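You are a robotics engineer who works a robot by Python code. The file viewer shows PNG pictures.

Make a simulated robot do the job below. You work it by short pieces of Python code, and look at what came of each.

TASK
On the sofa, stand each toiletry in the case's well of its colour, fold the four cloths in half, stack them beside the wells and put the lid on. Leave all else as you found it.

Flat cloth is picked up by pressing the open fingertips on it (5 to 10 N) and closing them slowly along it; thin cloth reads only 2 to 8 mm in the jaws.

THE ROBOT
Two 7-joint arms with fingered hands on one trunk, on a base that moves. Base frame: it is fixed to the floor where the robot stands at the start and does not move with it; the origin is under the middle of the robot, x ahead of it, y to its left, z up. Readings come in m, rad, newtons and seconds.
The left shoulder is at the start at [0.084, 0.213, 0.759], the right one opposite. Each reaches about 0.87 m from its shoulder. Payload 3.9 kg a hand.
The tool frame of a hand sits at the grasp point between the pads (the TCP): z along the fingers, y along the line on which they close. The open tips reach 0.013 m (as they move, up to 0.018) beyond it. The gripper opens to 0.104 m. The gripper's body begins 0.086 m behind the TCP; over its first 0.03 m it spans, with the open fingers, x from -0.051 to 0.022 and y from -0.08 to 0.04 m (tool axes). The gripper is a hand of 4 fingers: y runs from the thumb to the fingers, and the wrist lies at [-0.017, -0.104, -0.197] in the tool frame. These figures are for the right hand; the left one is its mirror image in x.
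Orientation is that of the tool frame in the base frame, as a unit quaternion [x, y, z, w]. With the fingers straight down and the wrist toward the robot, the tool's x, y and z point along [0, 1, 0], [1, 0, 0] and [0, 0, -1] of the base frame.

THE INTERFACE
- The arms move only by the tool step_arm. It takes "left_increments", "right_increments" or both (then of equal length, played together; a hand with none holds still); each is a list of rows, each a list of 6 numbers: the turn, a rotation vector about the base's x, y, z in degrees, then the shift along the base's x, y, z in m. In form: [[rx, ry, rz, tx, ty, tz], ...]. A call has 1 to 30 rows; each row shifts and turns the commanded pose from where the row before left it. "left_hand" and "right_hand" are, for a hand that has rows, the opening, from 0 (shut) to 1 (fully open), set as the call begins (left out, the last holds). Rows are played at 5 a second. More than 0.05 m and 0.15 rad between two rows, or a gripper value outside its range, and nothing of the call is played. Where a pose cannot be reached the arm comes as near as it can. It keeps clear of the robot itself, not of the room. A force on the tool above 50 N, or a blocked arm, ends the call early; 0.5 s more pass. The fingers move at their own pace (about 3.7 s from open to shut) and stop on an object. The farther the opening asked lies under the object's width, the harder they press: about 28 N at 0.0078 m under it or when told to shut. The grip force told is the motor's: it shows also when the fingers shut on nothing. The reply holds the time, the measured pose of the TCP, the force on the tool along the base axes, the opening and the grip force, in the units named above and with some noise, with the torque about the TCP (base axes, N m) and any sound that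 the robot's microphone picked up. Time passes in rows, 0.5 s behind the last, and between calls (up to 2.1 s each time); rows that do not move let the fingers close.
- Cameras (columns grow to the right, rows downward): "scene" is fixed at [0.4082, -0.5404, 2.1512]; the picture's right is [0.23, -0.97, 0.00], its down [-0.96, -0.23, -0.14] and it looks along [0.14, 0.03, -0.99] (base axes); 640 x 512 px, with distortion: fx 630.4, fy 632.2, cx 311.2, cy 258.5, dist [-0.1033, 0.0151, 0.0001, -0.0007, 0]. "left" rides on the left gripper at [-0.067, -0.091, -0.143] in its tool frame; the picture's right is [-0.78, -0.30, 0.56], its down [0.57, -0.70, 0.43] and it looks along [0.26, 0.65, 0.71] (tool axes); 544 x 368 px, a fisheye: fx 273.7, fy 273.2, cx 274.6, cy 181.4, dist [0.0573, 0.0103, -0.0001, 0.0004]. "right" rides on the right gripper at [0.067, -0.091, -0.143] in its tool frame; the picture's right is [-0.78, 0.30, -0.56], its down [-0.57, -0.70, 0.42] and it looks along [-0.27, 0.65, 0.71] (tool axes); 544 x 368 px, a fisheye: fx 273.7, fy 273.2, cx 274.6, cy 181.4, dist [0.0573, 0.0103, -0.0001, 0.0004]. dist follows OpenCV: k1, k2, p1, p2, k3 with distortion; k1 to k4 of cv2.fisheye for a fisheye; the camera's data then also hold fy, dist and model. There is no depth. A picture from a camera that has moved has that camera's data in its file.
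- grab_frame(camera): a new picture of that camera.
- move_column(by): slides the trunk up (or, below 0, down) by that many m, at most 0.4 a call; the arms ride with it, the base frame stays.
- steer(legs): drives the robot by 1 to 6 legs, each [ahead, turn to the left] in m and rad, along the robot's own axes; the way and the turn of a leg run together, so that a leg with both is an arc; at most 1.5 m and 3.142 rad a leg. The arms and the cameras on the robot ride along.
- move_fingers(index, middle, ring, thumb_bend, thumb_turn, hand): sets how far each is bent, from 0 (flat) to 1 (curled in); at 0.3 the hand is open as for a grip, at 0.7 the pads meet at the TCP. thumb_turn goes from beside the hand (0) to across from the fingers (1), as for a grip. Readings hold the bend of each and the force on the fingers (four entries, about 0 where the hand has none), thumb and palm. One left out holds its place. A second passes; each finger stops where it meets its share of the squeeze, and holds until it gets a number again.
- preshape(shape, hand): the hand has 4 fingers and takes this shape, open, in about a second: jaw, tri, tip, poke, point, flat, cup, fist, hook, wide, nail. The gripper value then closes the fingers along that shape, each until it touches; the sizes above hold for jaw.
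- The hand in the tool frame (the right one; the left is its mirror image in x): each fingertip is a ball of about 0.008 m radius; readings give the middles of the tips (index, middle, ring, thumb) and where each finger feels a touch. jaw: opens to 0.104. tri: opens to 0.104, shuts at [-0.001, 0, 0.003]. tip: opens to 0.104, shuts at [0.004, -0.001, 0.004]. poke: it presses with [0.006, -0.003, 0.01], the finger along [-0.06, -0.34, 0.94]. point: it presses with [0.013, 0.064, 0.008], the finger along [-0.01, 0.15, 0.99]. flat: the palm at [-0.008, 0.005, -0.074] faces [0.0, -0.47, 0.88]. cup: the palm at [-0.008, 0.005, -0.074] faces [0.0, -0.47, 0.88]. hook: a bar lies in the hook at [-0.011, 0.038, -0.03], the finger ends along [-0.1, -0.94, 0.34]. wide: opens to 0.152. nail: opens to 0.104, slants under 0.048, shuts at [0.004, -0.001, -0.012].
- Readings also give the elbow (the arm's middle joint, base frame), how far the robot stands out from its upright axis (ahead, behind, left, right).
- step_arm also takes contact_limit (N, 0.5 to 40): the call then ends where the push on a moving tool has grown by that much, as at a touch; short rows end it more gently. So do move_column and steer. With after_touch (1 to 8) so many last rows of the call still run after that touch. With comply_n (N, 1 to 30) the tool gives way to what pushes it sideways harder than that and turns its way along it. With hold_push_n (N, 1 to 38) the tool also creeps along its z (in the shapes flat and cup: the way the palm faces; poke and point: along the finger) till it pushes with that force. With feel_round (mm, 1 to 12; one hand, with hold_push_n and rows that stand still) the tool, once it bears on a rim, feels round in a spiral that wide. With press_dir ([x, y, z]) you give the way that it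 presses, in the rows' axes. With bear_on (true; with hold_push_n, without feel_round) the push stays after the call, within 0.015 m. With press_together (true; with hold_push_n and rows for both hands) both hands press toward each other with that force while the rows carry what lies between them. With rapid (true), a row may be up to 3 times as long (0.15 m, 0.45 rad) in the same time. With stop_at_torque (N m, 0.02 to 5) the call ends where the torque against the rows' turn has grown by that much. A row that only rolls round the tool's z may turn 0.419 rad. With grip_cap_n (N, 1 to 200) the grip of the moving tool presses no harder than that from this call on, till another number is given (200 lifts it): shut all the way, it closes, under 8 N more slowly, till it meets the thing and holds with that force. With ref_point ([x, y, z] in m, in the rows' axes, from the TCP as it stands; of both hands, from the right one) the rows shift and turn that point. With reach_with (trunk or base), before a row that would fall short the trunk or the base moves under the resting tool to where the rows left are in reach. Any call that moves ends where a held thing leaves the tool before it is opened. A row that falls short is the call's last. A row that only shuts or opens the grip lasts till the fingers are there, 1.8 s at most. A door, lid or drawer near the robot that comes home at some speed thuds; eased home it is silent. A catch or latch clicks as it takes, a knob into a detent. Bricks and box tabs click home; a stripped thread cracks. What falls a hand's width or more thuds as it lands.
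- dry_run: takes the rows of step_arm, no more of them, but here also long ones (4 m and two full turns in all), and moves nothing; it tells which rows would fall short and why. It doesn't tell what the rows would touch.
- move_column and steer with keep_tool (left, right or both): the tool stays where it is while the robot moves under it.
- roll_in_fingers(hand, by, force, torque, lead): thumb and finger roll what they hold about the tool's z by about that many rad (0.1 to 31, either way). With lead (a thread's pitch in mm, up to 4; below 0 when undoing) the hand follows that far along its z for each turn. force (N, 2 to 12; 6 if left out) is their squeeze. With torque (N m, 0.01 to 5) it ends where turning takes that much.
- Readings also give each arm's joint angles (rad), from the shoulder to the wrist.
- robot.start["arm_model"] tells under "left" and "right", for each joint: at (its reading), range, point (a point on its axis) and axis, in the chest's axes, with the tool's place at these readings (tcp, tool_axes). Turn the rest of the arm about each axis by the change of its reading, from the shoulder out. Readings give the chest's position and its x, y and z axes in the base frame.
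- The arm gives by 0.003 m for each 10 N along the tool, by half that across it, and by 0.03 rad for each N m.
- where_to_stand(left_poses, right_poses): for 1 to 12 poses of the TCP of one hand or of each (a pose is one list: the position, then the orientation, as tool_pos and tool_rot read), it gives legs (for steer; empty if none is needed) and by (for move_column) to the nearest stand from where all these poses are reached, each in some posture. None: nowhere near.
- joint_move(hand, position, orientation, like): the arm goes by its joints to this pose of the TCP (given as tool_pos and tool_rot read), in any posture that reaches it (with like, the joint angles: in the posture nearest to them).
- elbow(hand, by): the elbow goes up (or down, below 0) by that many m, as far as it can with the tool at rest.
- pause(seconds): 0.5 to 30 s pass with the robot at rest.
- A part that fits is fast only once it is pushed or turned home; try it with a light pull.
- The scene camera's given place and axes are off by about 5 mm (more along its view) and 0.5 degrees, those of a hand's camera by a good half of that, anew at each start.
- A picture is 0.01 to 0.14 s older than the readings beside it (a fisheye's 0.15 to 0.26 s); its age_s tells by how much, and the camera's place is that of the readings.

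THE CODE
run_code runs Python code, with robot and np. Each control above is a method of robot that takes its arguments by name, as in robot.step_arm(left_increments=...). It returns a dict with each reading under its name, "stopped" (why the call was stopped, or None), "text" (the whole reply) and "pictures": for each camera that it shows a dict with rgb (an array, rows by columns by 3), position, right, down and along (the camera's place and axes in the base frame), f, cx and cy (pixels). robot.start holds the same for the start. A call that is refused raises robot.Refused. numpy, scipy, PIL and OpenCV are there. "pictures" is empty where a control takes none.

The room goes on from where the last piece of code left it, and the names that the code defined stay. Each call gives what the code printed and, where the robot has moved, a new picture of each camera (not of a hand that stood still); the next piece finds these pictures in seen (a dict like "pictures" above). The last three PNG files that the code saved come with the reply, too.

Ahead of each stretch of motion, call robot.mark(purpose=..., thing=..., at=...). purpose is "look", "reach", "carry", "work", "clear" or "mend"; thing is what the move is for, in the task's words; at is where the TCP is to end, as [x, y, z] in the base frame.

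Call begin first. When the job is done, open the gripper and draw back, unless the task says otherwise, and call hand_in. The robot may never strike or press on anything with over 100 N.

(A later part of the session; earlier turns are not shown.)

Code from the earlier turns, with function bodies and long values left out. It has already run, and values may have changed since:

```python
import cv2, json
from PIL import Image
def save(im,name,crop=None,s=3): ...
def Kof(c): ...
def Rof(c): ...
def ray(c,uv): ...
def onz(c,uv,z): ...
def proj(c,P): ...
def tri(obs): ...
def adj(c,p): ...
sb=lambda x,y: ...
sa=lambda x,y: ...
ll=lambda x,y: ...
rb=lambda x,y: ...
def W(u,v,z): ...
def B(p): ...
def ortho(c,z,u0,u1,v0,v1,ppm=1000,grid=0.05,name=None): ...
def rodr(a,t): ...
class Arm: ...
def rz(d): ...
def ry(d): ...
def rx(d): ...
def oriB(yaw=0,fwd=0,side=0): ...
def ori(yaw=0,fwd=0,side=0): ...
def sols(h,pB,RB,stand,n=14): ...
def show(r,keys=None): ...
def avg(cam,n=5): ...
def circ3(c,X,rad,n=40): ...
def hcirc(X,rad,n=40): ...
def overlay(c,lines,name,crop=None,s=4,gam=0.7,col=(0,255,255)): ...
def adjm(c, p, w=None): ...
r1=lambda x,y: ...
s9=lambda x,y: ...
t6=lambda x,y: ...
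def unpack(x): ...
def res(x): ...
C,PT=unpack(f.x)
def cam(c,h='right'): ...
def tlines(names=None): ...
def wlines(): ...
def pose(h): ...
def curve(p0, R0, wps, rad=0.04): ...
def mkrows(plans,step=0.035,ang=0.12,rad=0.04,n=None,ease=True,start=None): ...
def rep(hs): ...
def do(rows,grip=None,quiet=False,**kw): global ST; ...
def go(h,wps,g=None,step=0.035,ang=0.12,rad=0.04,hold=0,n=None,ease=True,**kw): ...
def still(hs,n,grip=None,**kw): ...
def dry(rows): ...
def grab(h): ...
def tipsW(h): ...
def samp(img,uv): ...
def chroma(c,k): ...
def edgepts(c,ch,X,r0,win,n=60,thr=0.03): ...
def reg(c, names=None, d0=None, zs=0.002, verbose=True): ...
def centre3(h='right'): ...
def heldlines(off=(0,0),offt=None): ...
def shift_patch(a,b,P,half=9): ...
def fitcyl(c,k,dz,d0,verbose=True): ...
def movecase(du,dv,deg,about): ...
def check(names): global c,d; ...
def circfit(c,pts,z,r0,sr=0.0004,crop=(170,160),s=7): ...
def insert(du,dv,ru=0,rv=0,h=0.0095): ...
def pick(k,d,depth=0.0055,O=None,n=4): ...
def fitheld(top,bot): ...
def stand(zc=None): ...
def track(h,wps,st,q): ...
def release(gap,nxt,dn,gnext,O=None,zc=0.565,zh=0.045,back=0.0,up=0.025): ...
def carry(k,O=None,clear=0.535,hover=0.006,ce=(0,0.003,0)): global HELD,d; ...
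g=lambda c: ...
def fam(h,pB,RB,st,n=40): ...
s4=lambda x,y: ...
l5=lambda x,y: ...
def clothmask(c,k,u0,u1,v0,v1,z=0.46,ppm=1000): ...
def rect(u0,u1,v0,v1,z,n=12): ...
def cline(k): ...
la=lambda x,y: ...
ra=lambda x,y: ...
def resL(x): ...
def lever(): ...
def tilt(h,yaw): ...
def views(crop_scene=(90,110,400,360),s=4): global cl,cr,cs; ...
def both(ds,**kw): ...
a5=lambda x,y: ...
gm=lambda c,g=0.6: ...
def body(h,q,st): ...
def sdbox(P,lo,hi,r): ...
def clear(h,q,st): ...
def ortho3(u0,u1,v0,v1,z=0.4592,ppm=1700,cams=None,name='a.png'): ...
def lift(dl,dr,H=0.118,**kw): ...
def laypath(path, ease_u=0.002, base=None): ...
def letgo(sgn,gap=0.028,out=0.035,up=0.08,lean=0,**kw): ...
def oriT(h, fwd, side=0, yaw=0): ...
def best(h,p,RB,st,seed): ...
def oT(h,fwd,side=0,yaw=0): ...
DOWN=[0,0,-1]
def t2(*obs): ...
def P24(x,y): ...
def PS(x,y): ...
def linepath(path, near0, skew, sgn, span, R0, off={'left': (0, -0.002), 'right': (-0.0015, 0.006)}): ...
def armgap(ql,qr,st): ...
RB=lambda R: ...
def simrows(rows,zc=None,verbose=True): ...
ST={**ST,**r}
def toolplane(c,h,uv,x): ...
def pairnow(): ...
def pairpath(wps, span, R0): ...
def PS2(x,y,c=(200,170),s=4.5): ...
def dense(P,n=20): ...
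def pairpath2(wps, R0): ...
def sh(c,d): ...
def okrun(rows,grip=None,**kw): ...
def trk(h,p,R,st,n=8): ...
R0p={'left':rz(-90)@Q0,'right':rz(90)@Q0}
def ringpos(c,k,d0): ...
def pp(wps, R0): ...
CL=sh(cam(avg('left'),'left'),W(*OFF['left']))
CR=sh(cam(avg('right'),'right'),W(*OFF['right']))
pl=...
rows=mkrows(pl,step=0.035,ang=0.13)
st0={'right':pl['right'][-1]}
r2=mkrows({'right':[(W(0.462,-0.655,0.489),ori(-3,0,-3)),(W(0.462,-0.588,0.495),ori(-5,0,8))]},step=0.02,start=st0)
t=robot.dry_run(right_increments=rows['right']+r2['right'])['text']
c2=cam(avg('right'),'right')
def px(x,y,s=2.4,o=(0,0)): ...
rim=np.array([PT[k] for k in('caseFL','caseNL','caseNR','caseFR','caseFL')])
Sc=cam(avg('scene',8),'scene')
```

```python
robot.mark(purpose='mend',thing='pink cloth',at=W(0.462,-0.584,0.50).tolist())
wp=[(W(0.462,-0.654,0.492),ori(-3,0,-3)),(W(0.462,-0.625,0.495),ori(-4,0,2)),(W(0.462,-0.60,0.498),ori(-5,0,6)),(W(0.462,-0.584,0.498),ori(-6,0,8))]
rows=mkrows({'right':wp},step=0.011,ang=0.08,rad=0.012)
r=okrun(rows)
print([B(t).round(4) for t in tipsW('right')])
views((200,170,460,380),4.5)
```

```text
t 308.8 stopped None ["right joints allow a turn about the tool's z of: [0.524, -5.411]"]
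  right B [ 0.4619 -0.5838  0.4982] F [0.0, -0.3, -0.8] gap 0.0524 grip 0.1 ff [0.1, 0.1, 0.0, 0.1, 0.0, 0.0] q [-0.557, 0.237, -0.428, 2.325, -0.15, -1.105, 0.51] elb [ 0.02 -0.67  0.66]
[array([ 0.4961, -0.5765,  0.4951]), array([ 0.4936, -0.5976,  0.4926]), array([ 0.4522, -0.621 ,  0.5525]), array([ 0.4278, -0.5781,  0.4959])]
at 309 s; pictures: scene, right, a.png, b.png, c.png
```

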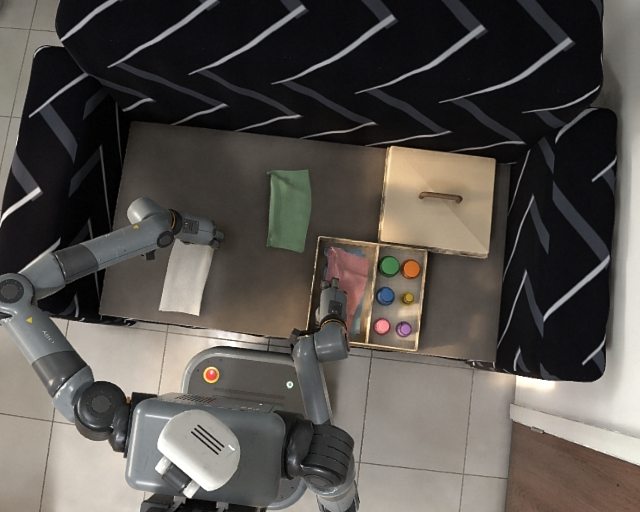

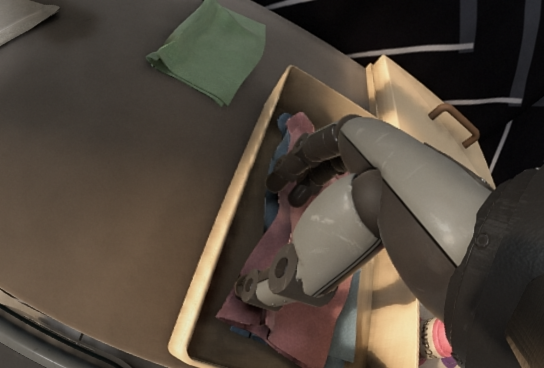

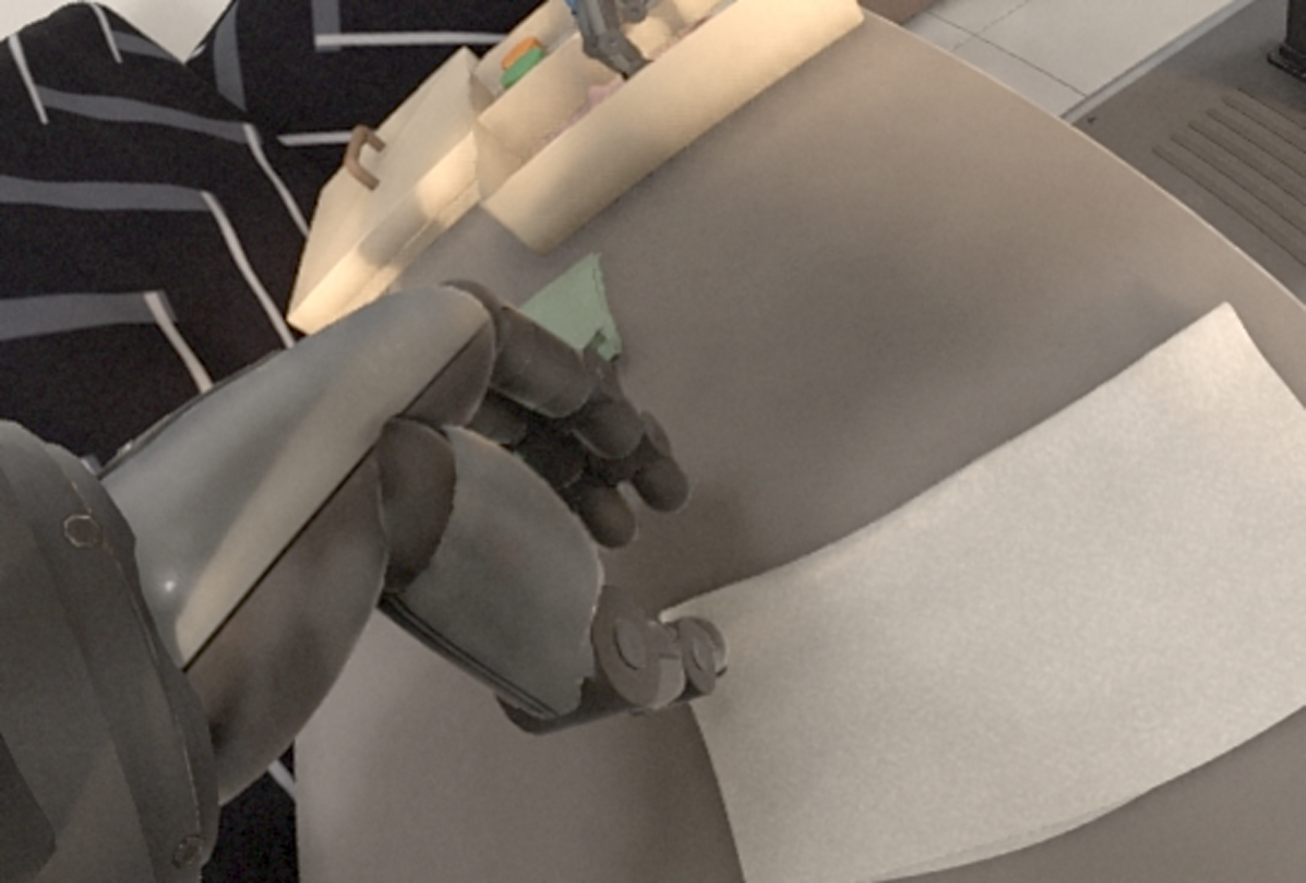

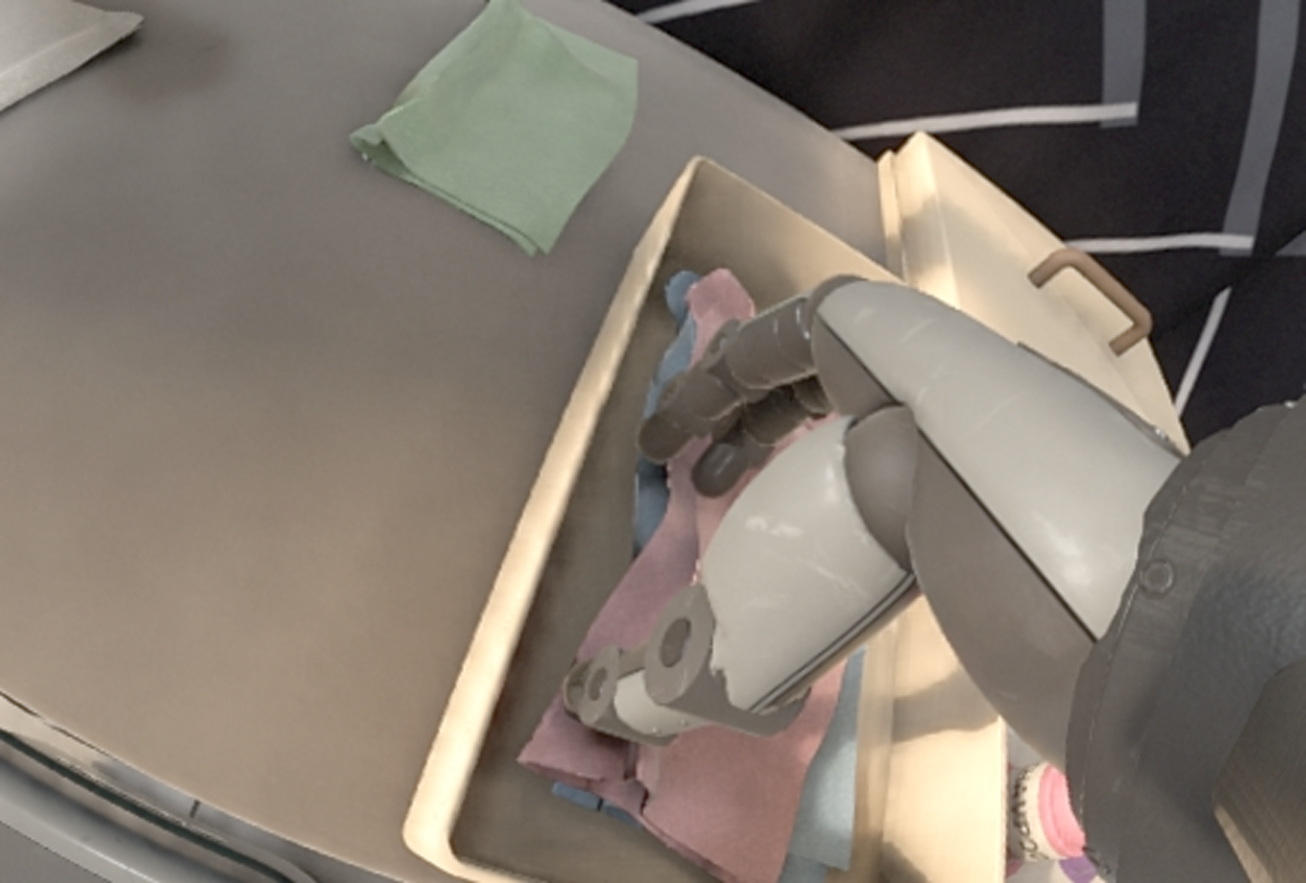

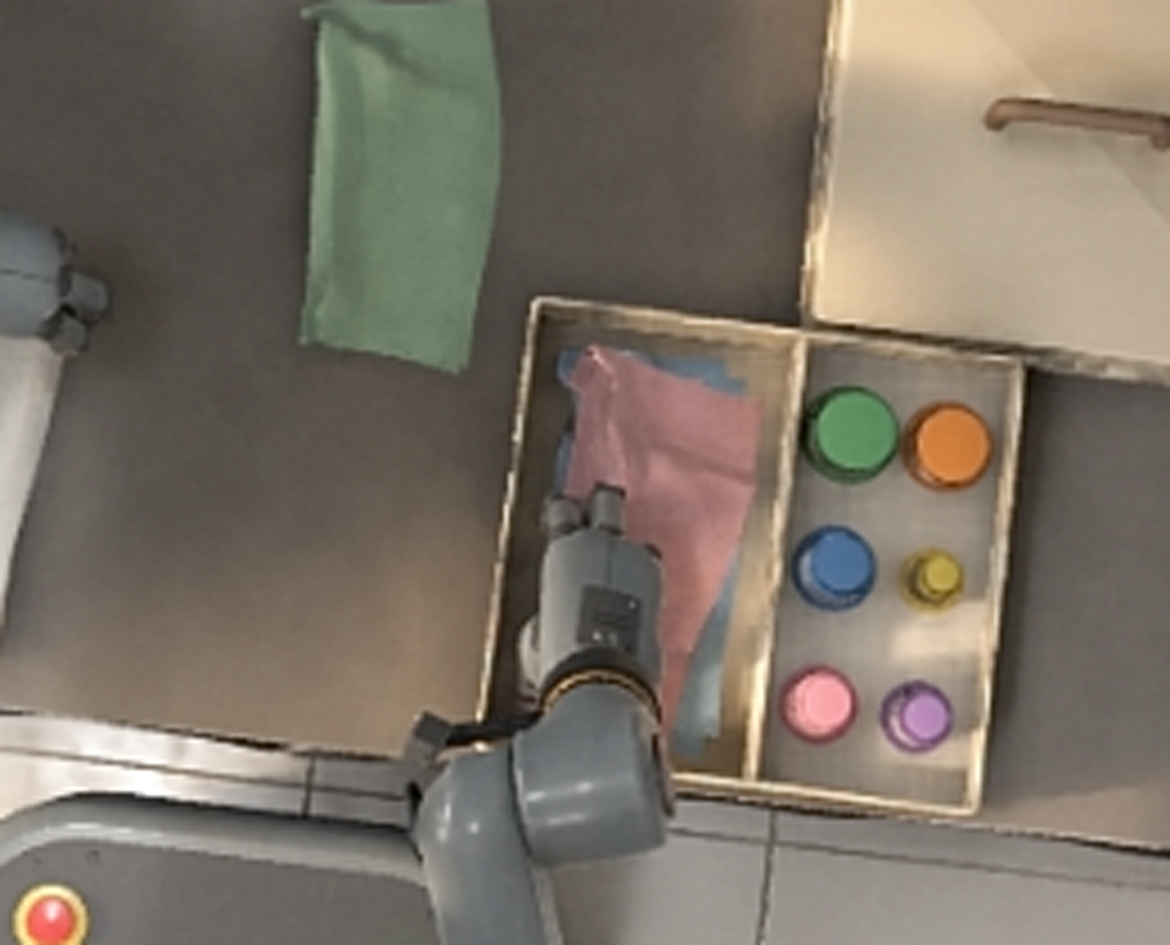

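```python
print(r['text'])
c3=cam(avg('right'),'right');Sc=cam(avg('scene',8),'scene')
ortho3(0.36,0.66,-0.73,-0.54,z=0.478,ppm=2600,cams=(Sc,c3,c2),name='b.png')
overlay(c3,[],'a.png',(160,90,400,368),4,0.5)
```

```text
time: 308.8
left_tool_pos: [0.6052, -0.2003, 0.5353]
left_tool_rot: [0.997, 0.072, -0.001, -0.001]
left_force: [-0.2, 0.1, 0.2]
left_ft_torque: [0.0, -0.02, 0.01]
left_finger_gap: 0.0332
left_gripper_force: 0.1
left_shape: tri
left_bend: [0.57, 0.58, 0.95, 0.56, 1.0]
left_finger forces: [0.0, 0.0, 0.0, 0.0, 0.0, 0.1]
left_fingertips: [[-0.0088, 0.0239, 0.0044], [0.012, 0.024, 0.0048], [0.0304, -0.0066, -0.0541], [-0.0001, -0.0253, 0.0018]]
left_joint angles: [1.187, 1.183, -1.55, 1.89, 1.979, -0.644, -0.929]
left_elbow: [0.355, 0.0761, 0.9101]
right_tool_pos: [0.5222, -0.5305, 0.4982]
right_tool_rot: [0.703, 0.708, 0.045, -0.056]
right_force: [0.0, -0.3, -0.8]
right_ft_torque: [0.06, -0.06, 0.0]
right_finger_gap: 0.0524
right_gripper_force: 0.1
right_shape: tri
right_bend: [0.5, 0.5, 0.98, 0.5, 1.0]
right_finger forces: [0.1, 0.1, 0.0, 0.1, 0.0, 0.0]
right_fingertips: [[0.0102, 0.0334, 0.0041], [-0.0112, 0.033, 0.0035], [-0.0299, -0.0067, -0.0591], [0.0018, -0.0344, 0.0031]]
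right_joint angles: [-0.557, 0.237, -0.428, 2.325, -0.15, -1.105, 0.51]
right_elbow: [0.0879, -0.6669, 0.6569]
right joints allow a turn about the tool's z of: [0.524, -5.411]
trunk travel left (down, up): [-0.363, 0.577]
robot x, y, heading: [0.1285, -0.3913, 0.115]
stands out: [0.56, 0.24, 0.52, 0.33]
chest position: [0.1264, -0.3907, 0.9107]
chest axes: [[0.9934, 0.1145, 0.0], [-0.1145, 0.9934, 0.0], [0.0, 0.0, 1.0]]
at 309 s; pictures: b.png, a.png
```

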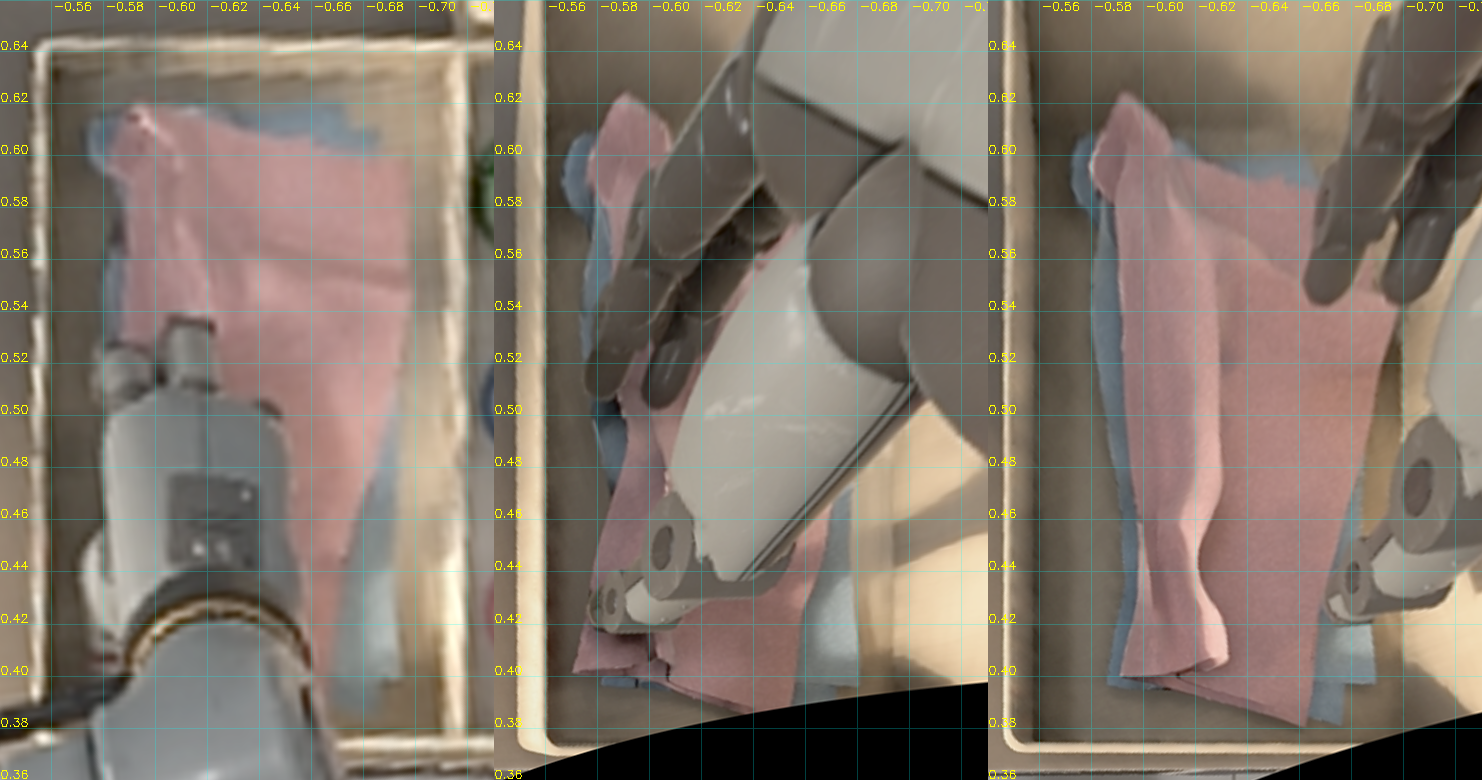

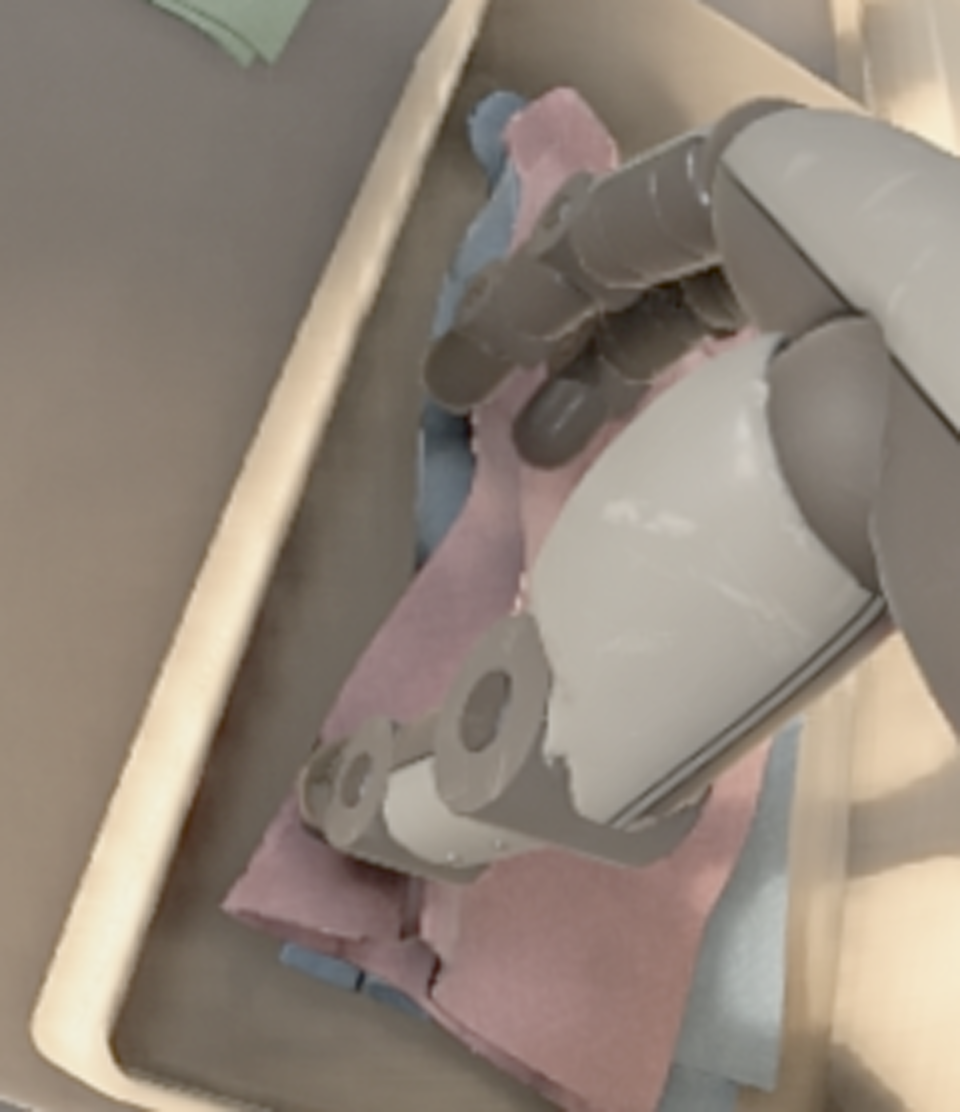

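```python
cL=cam(avg('left'),'left')
ortho3(0.36,0.66,-0.33,-0.13,z=0.464,ppm=2600,cams=(Sc,sh(cL,W(-0.002,-0.001,0.004))),name='b.png')
overlay(cL,[],'a.png',(230,100,544,368),4,0.6)
overlay(c3,[],'c.png',(0,0,120,80),8,0.6)
```

```text
at 309 s; pictures: b.png, a.png, c.png
```

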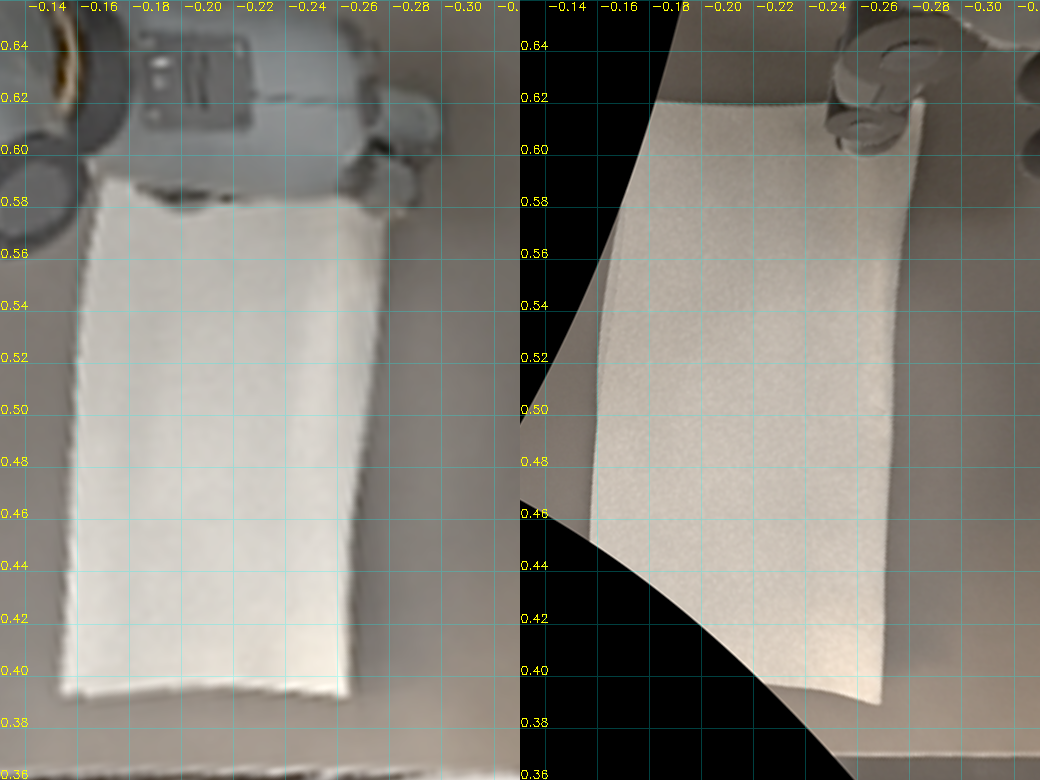

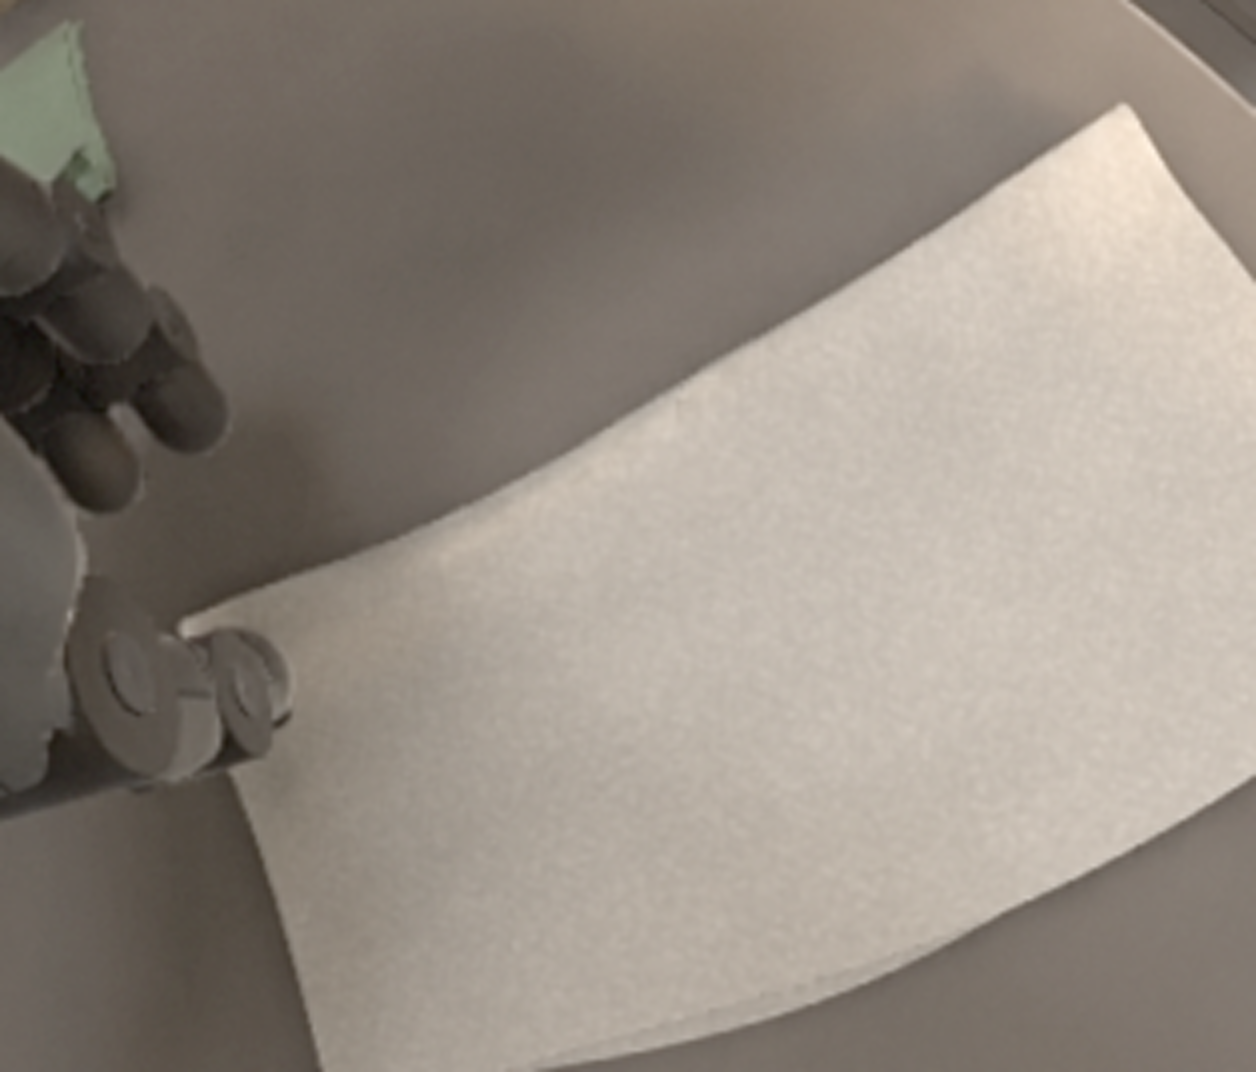

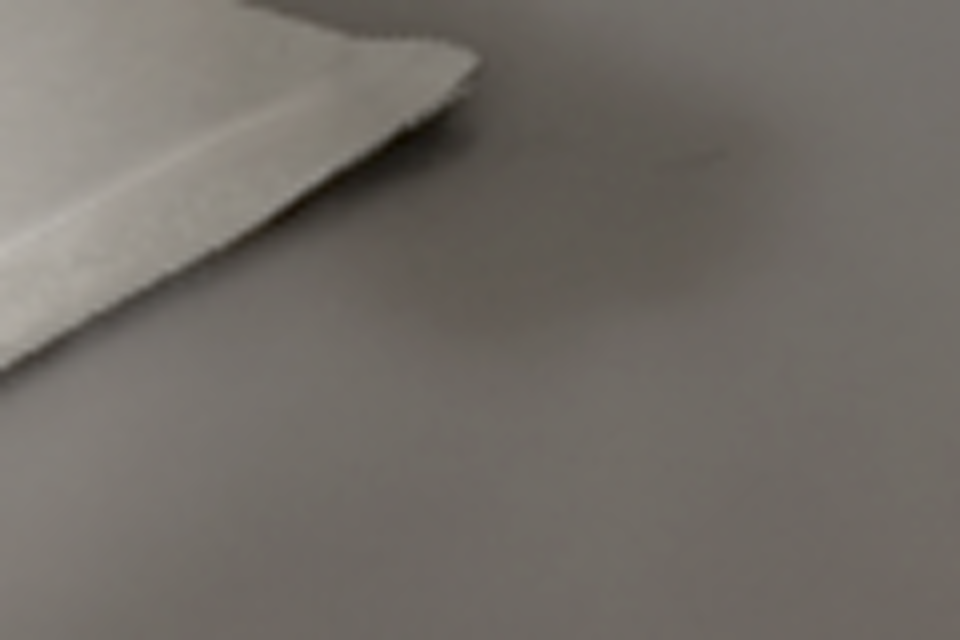

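```python
ORg=ori(85,0,2.3);OLg=ori(-95,0,-0.8)
p0,R0=pose('right')
pl={'right':[(W(0.462,-0.587,0.565),ori(0,0,5)),(W(0.445,-0.43,0.575),ori(50,0,2)),(W(0.431,-0.2505,0.545),ORg),(W(0.431,-0.2505,0.503),ORg)],
    'left':[(W(0.580,-0.2655,0.533),ori(-89,0,0)),(W(0.580,-0.267,0.525),ori(-92,0,-0.4)),(W(0.580,-0.268,0.515),OLg),(W(0.580,-0.2685,0.506),OLg)]}
rows=mkrows(pl,step=0.036,ang=0.13,rad=0.03)
print(len(rows['left']));simrows(rows)
print(robot.dry_run(left_increments=rows['left'],right_increments=rows['right'])['text'])
```

```text
16
max err 0.0003 left clr (0.072, 'fore') right clr (0.248, 'hand') gap ((0.081, ('hand', 'hand')), 14) q end [ 1.12  1.09 -1.51  1.77  2.04 -0.72 -1.13] [ 0.19  0.13 -0.98  1.92  0.49 -1.26 -0.38]
every row is in reach
left fingertips at the last pose, as now bent (base frame): [[0.597, -0.228, 0.502], [0.617, -0.228, 0.502], [0.635, -0.196, 0.56], [0.605, -0.179, 0.504]]
right fingertips at the last pose, as now bent (base frame): [[0.444, -0.158, 0.501], [0.466, -0.158, 0.502], [0.486, -0.212, 0.557], [0.457, -0.249, 0.498]]
at 309 s; pictures: scene
```

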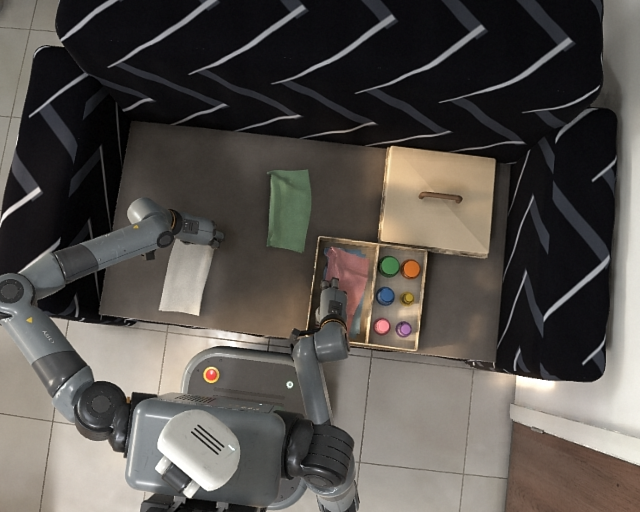

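```python
def chain(*pls):
    st={h:pose(h) for h in('left','right')};out={'left':[],'right':[]}
    for pl_,kw in pls:
        rr=mkrows(pl_,start=st,**kw)
        for h in out: out[h]+=rr[h]
        st={h:pl_[h][-1] for h in out}
    return out
car=pp([(0.506,-0.26,0.47,0.152,0,0,0,0,0,-5),(0.506,-0.27,0.62,0.152,0,0,0,0,0,-4),(0.507,-0.56,0.615,0.152,0,-4,0,3),(0.507,-0.62,0.55,0.152,3,-5,0,4),(0.507,-0.675,0.515,0.152,5,-5,0,4)],R0p)
al=chain((pl,dict(step=0.06,ang=0.25,rad=0.03)),(car,dict(step=0.05,ang=0.2,rad=0.02)))
print(len(al['left']));simrows(al)
print(robot.dry_run(left_increments=al['left'],right_increments=al['right'])['text'])
```

```text
24
max err 0.0003 left clr (0.064, 'fore') right clr (0.239, 'wrist') gap ((0.062, ('hand', 'hand')), 21) q end [ 1.45 -0.07 -1.65  1.02  1.63 -0.63 -0.27] [-0.23  0.53  0.11  2.12  1.34 -1.78 -1.21]
every row is in reach
left fingertips at the last pose, as now bent (base frame): [[0.641, -0.633, 0.513], [0.661, -0.631, 0.515], [0.673, -0.604, 0.576], [0.644, -0.584, 0.52]]
right fingertips at the last pose, as now bent (base frame): [[0.486, -0.575, 0.519], [0.508, -0.572, 0.518], [0.537, -0.626, 0.568], [0.507, -0.663, 0.511]]
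at 309 s; pictures: scene
```

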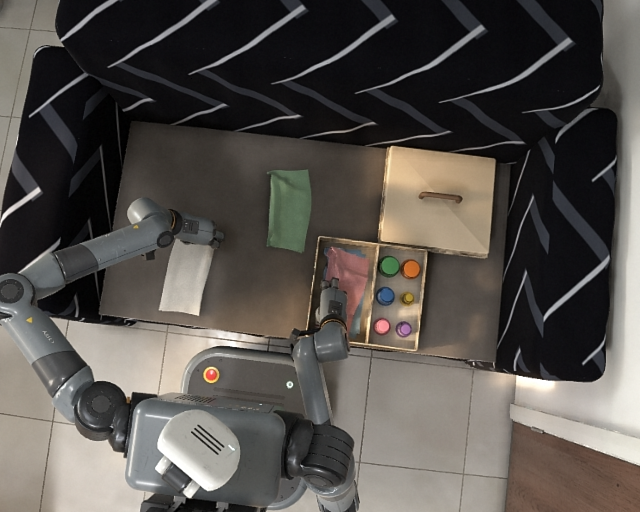

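```python
robot.mark(purpose='reach',thing='grey cloth',at=W(0.431,-0.2505,0.503).tolist())
r=okrun(rows,{'right':0.31,'left':0.31})
for h in('left','right'): print(h,[B(t).round(4) for t in tipsW(h)])
views((130,170,460,380),4)
```

```text
t 312.9 stopped None ["left joints allow a turn about the tool's z of: [2.618, -0.349]", "right joints allow a turn about the tool's z of: [1.047, -1.571]"]
  right B [ 0.4314 -0.2511  0.5026] F [-0.1, -0.1, -0.5] gap 0.0324 grip 0.0 ff [0.1, 0.0, 0.0, 0.1, 0.1, 0.1] q [0.274, 0.215, -1.038, 1.929, 0.539, -1.189, -0.281] elb [ 0.25 -0.66  0.64]
  left B [ 0.5799 -0.2681  0.5056] F [0.2, 0.2, 0.4] gap 0.0332 grip 0.1 ff [0.0, 0.0, 0.0, 0.0, 0.0, 0.1] q [1.112, 1.096, -1.499, 1.77, 2.042, -0.719, -1.134] elb [0.37 0.03 0.88]
left [array([ 0.5692, -0.2912,  0.5016]), array([ 0.5899, -0.2931,  0.5012]), array([ 0.6108, -0.2632,  0.5596]), array([ 0.582 , -0.2429,  0.5034])]
right [array([ 0.425 , -0.2258,  0.4993]), array([ 0.4445, -0.228 ,  0.5001]), array([ 0.4604, -0.2623,  0.5566]), array([ 0.4291, -0.2759,  0.4981])]
at 313 s; pictures: scene, right, left, a.png, b.png, c.png
```

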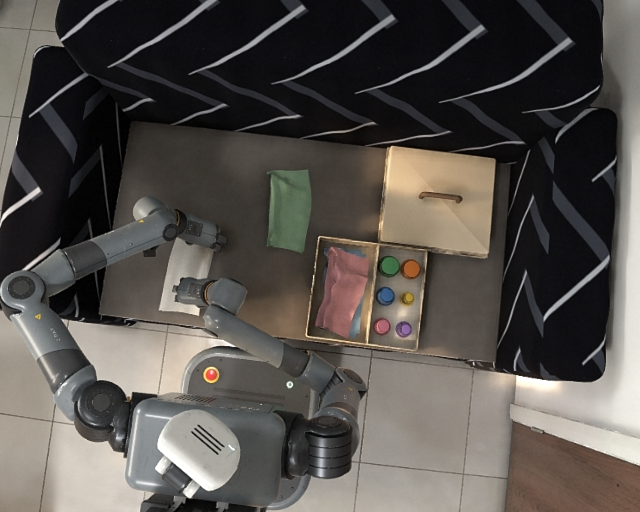

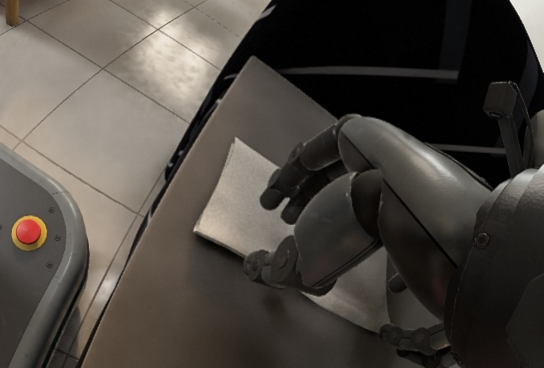

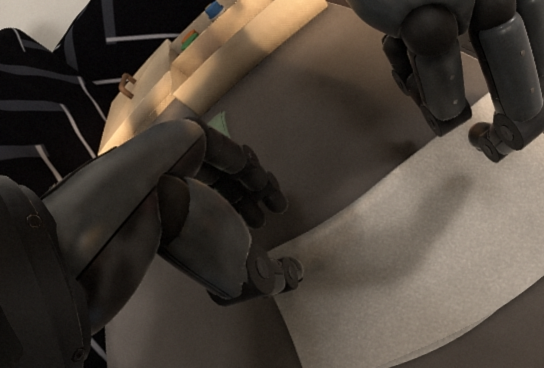

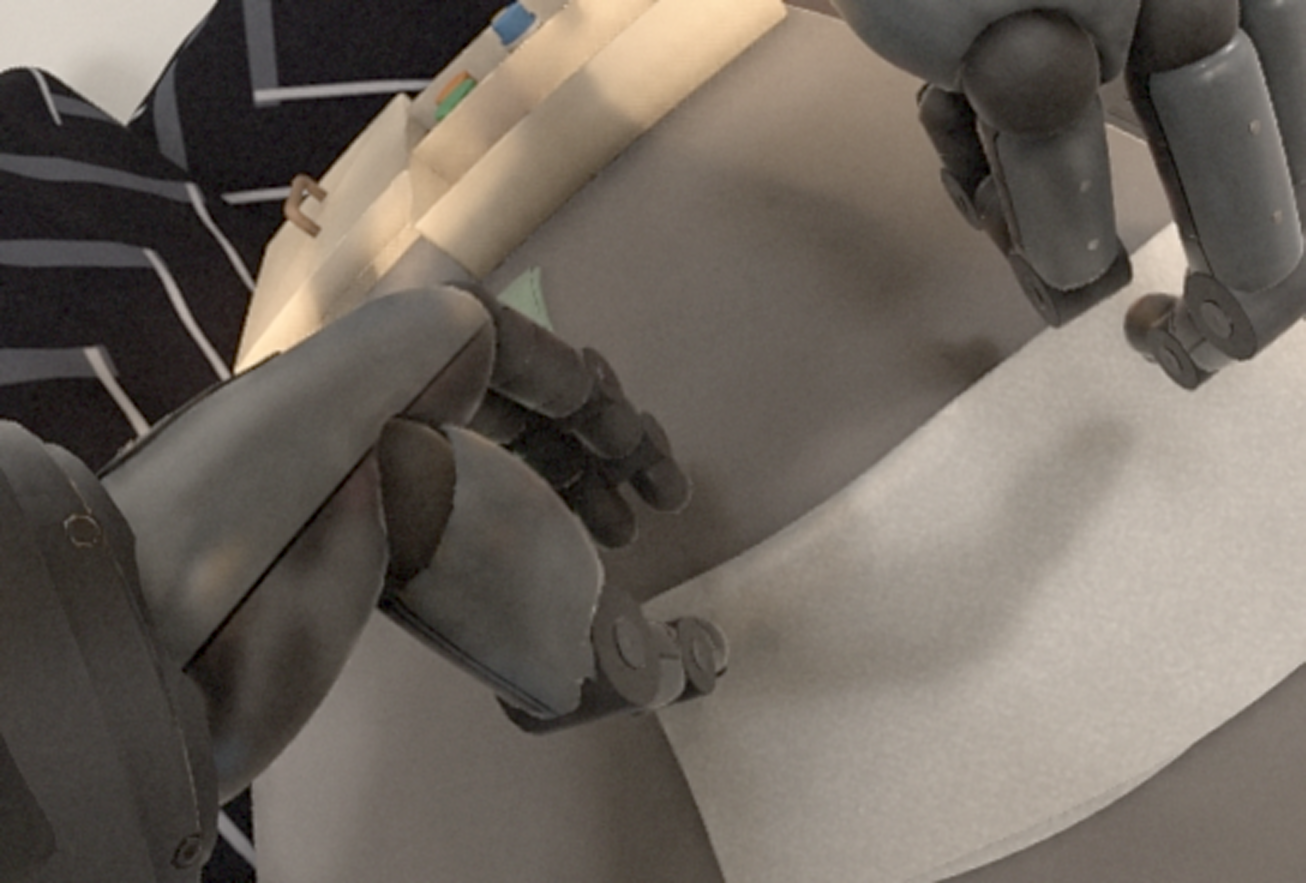

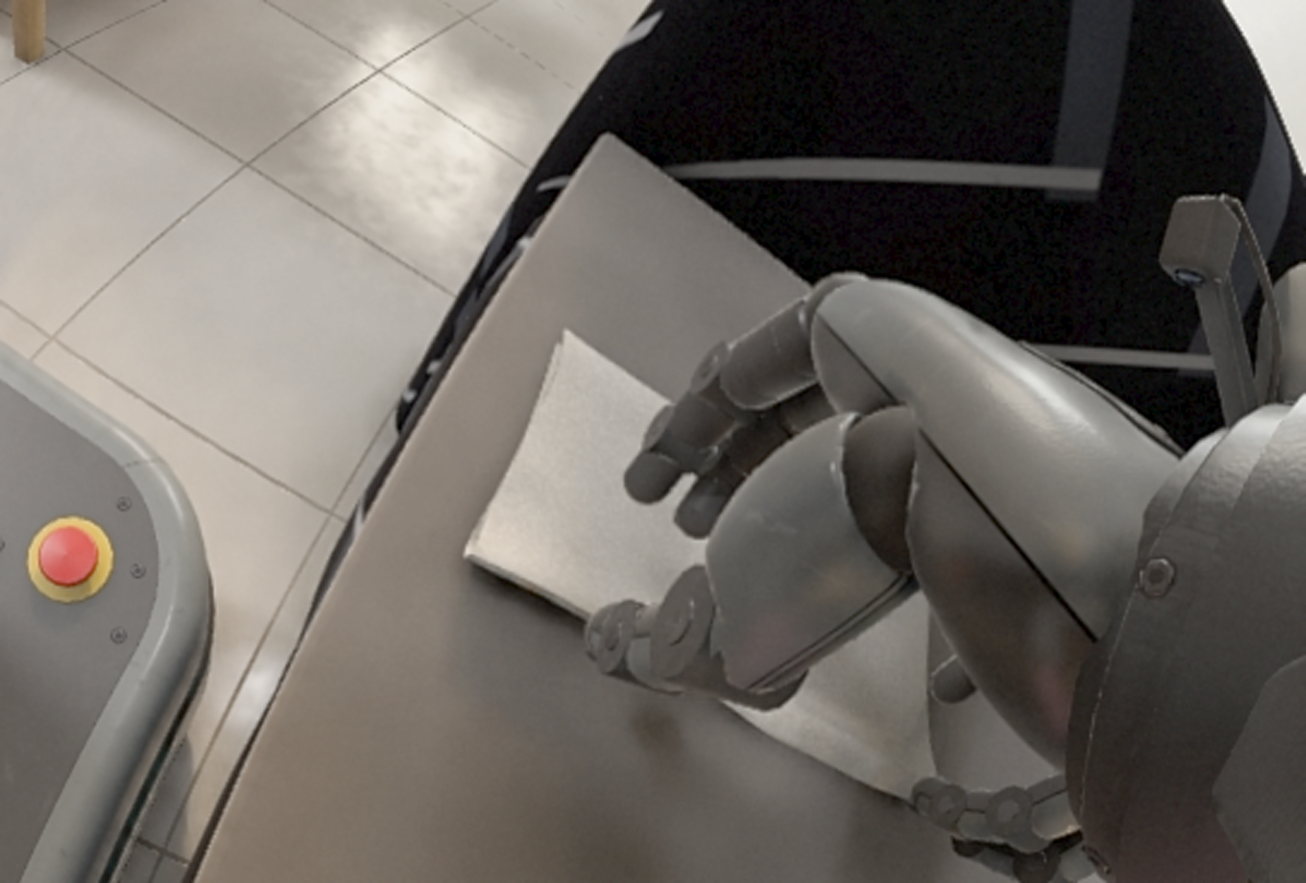

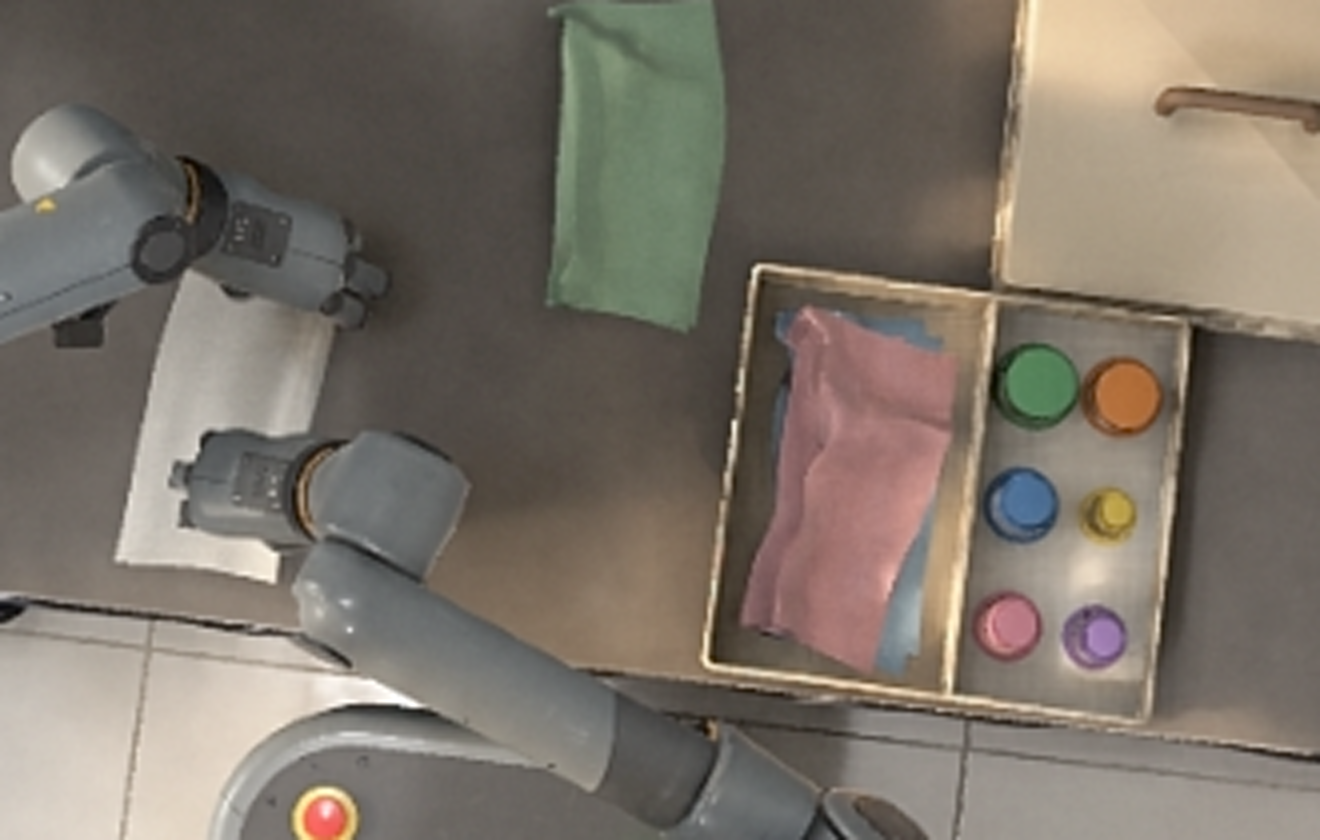

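```python
Sc=cam(avg('scene',8),'scene');cL=cam(avg('left'),'left');cR=cam(avg('right'),'right')
ortho3(0.36,0.66,-0.73,-0.54,z=0.474,ppm=2600,cams=(Sc,),name='a.png')
def tipmap(h,c,z,u0,u1,v0,v1,ppm=4000):
    im=ortho(gm(c),z,u0,u1,v0,v1,ppm,0.01)
    for t in tipsW(h)[[0,1,3]]:
        b=B(t);cv2.circle(im,(int((v1-b[1])*ppm),int((u1-b[0])*ppm)),int(0.008*ppm),(255,0,0),1)
    return im
a=tipmap('left',cL,0.470,0.50,0.64,-0.32,-0.20);b=tipmap('right',cR,0.466,0.37,0.51,-0.32,-0.20)
Image.fromarray(np.concatenate([a,b],1)).save('b.png')
```

```text
at 313 s; pictures: a.png, b.png
```

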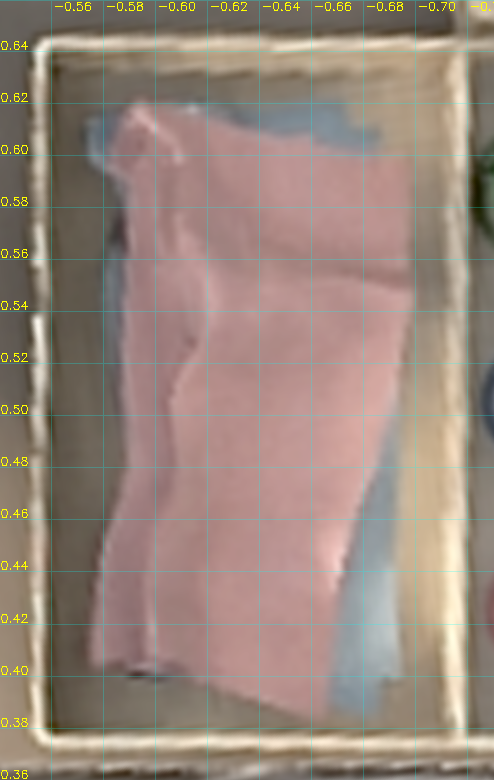

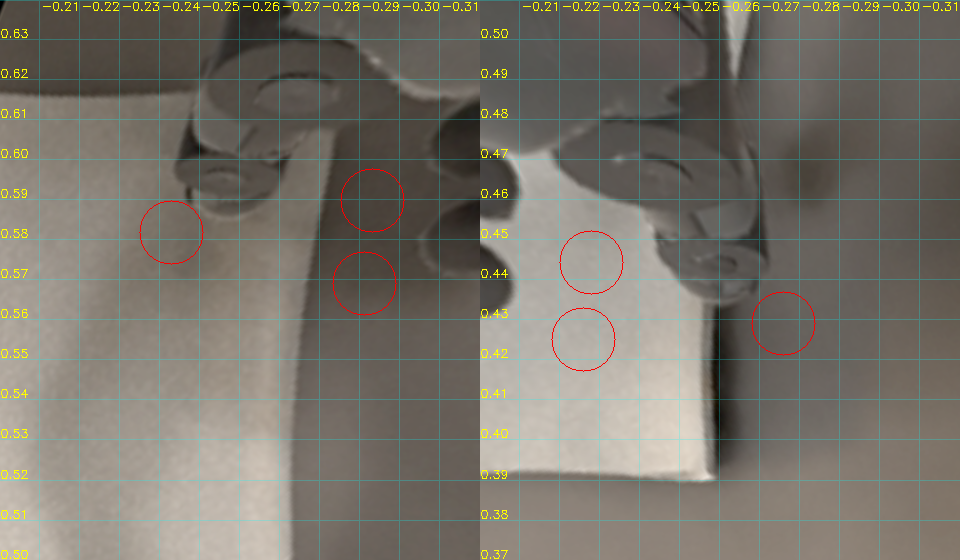

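```python
pl={'right':[(W(0.431,-0.2488,0.4745),ORg)],'left':[(W(0.580,-0.2683,0.4785),OLg)]}
rows=mkrows(pl,step=0.009)
robot.mark(purpose='reach',thing='grey cloth',at=W(0.431,-0.2488,0.472).tolist())
r=do(rows,{'right':0.31,'left':0.31})
r=still(['left','right'],4,{'right':0.31,'left':0.31},hold_push_n=5,press_dir=DOWN)
lever()
views((130,170,460,380),4)
```

```text
t 314.4 stopped None ["left joints allow a turn about the tool's z of: [2.618, -0.349]", "right joints allow a turn about the tool's z of: [1.047, -1.571]"]
  right B [ 0.4307 -0.2485  0.4751] F [-0.1, 0.0, -0.5] gap 0.0324 grip 0.1 ff [0.1, 0.1, 0.0, 0.1, 0.0, 0.0] q [0.26, 0.213, -1.059, 1.861, 0.531, -1.117, -0.305] elb [ 0.25 -0.66  0.64]
  left B [ 0.5796 -0.2685  0.4793] F [0.0, 0.0, 0.4] gap 0.0332 grip 0.1 ff [0.0, 0.0, 0.0, 0.1, 0.0, 0.0] q [1.072, 1.045, -1.504, 1.712, 2.019, -0.703, -1.159] elb [0.37 0.02 0.87]
t 315.6 stopped None ["left joints allow a turn about the tool's z of: [2.618, -0.349]", "right joints allow a turn about the tool's z of: [1.047, -1.396]"]
  left B [ 0.5797 -0.2687  0.4758] F [-1.1, 0.7, 7.5] gap 0.0319 grip 0.1 ff [0.0, 0.0, 0.1, 0.1, 0.0, 0.0] q [1.066, 1.037, -1.506, 1.702, 2.011, -0.7, -1.157] elb [0.37 0.02 0.87]
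  right B [ 0.4308 -0.2481  0.473 ] F [0.2, 0.1, 4.2] gap 0.0327 grip 0.1 ff [0.0, 0.1, 0.0, 0.0, 4.8, 0.1] q [0.262, 0.209, -1.061, 1.85, 0.529, -1.112, -0.307] elb [ 0.25 -0.65  0.64]
lever v,u,Fz {'left': (0.023, 0.001, 7.5), 'right': (-0.025, -0.01, 4.2)}
at 316 s; pictures: scene, right, left, a.png, b.png, c.png
```

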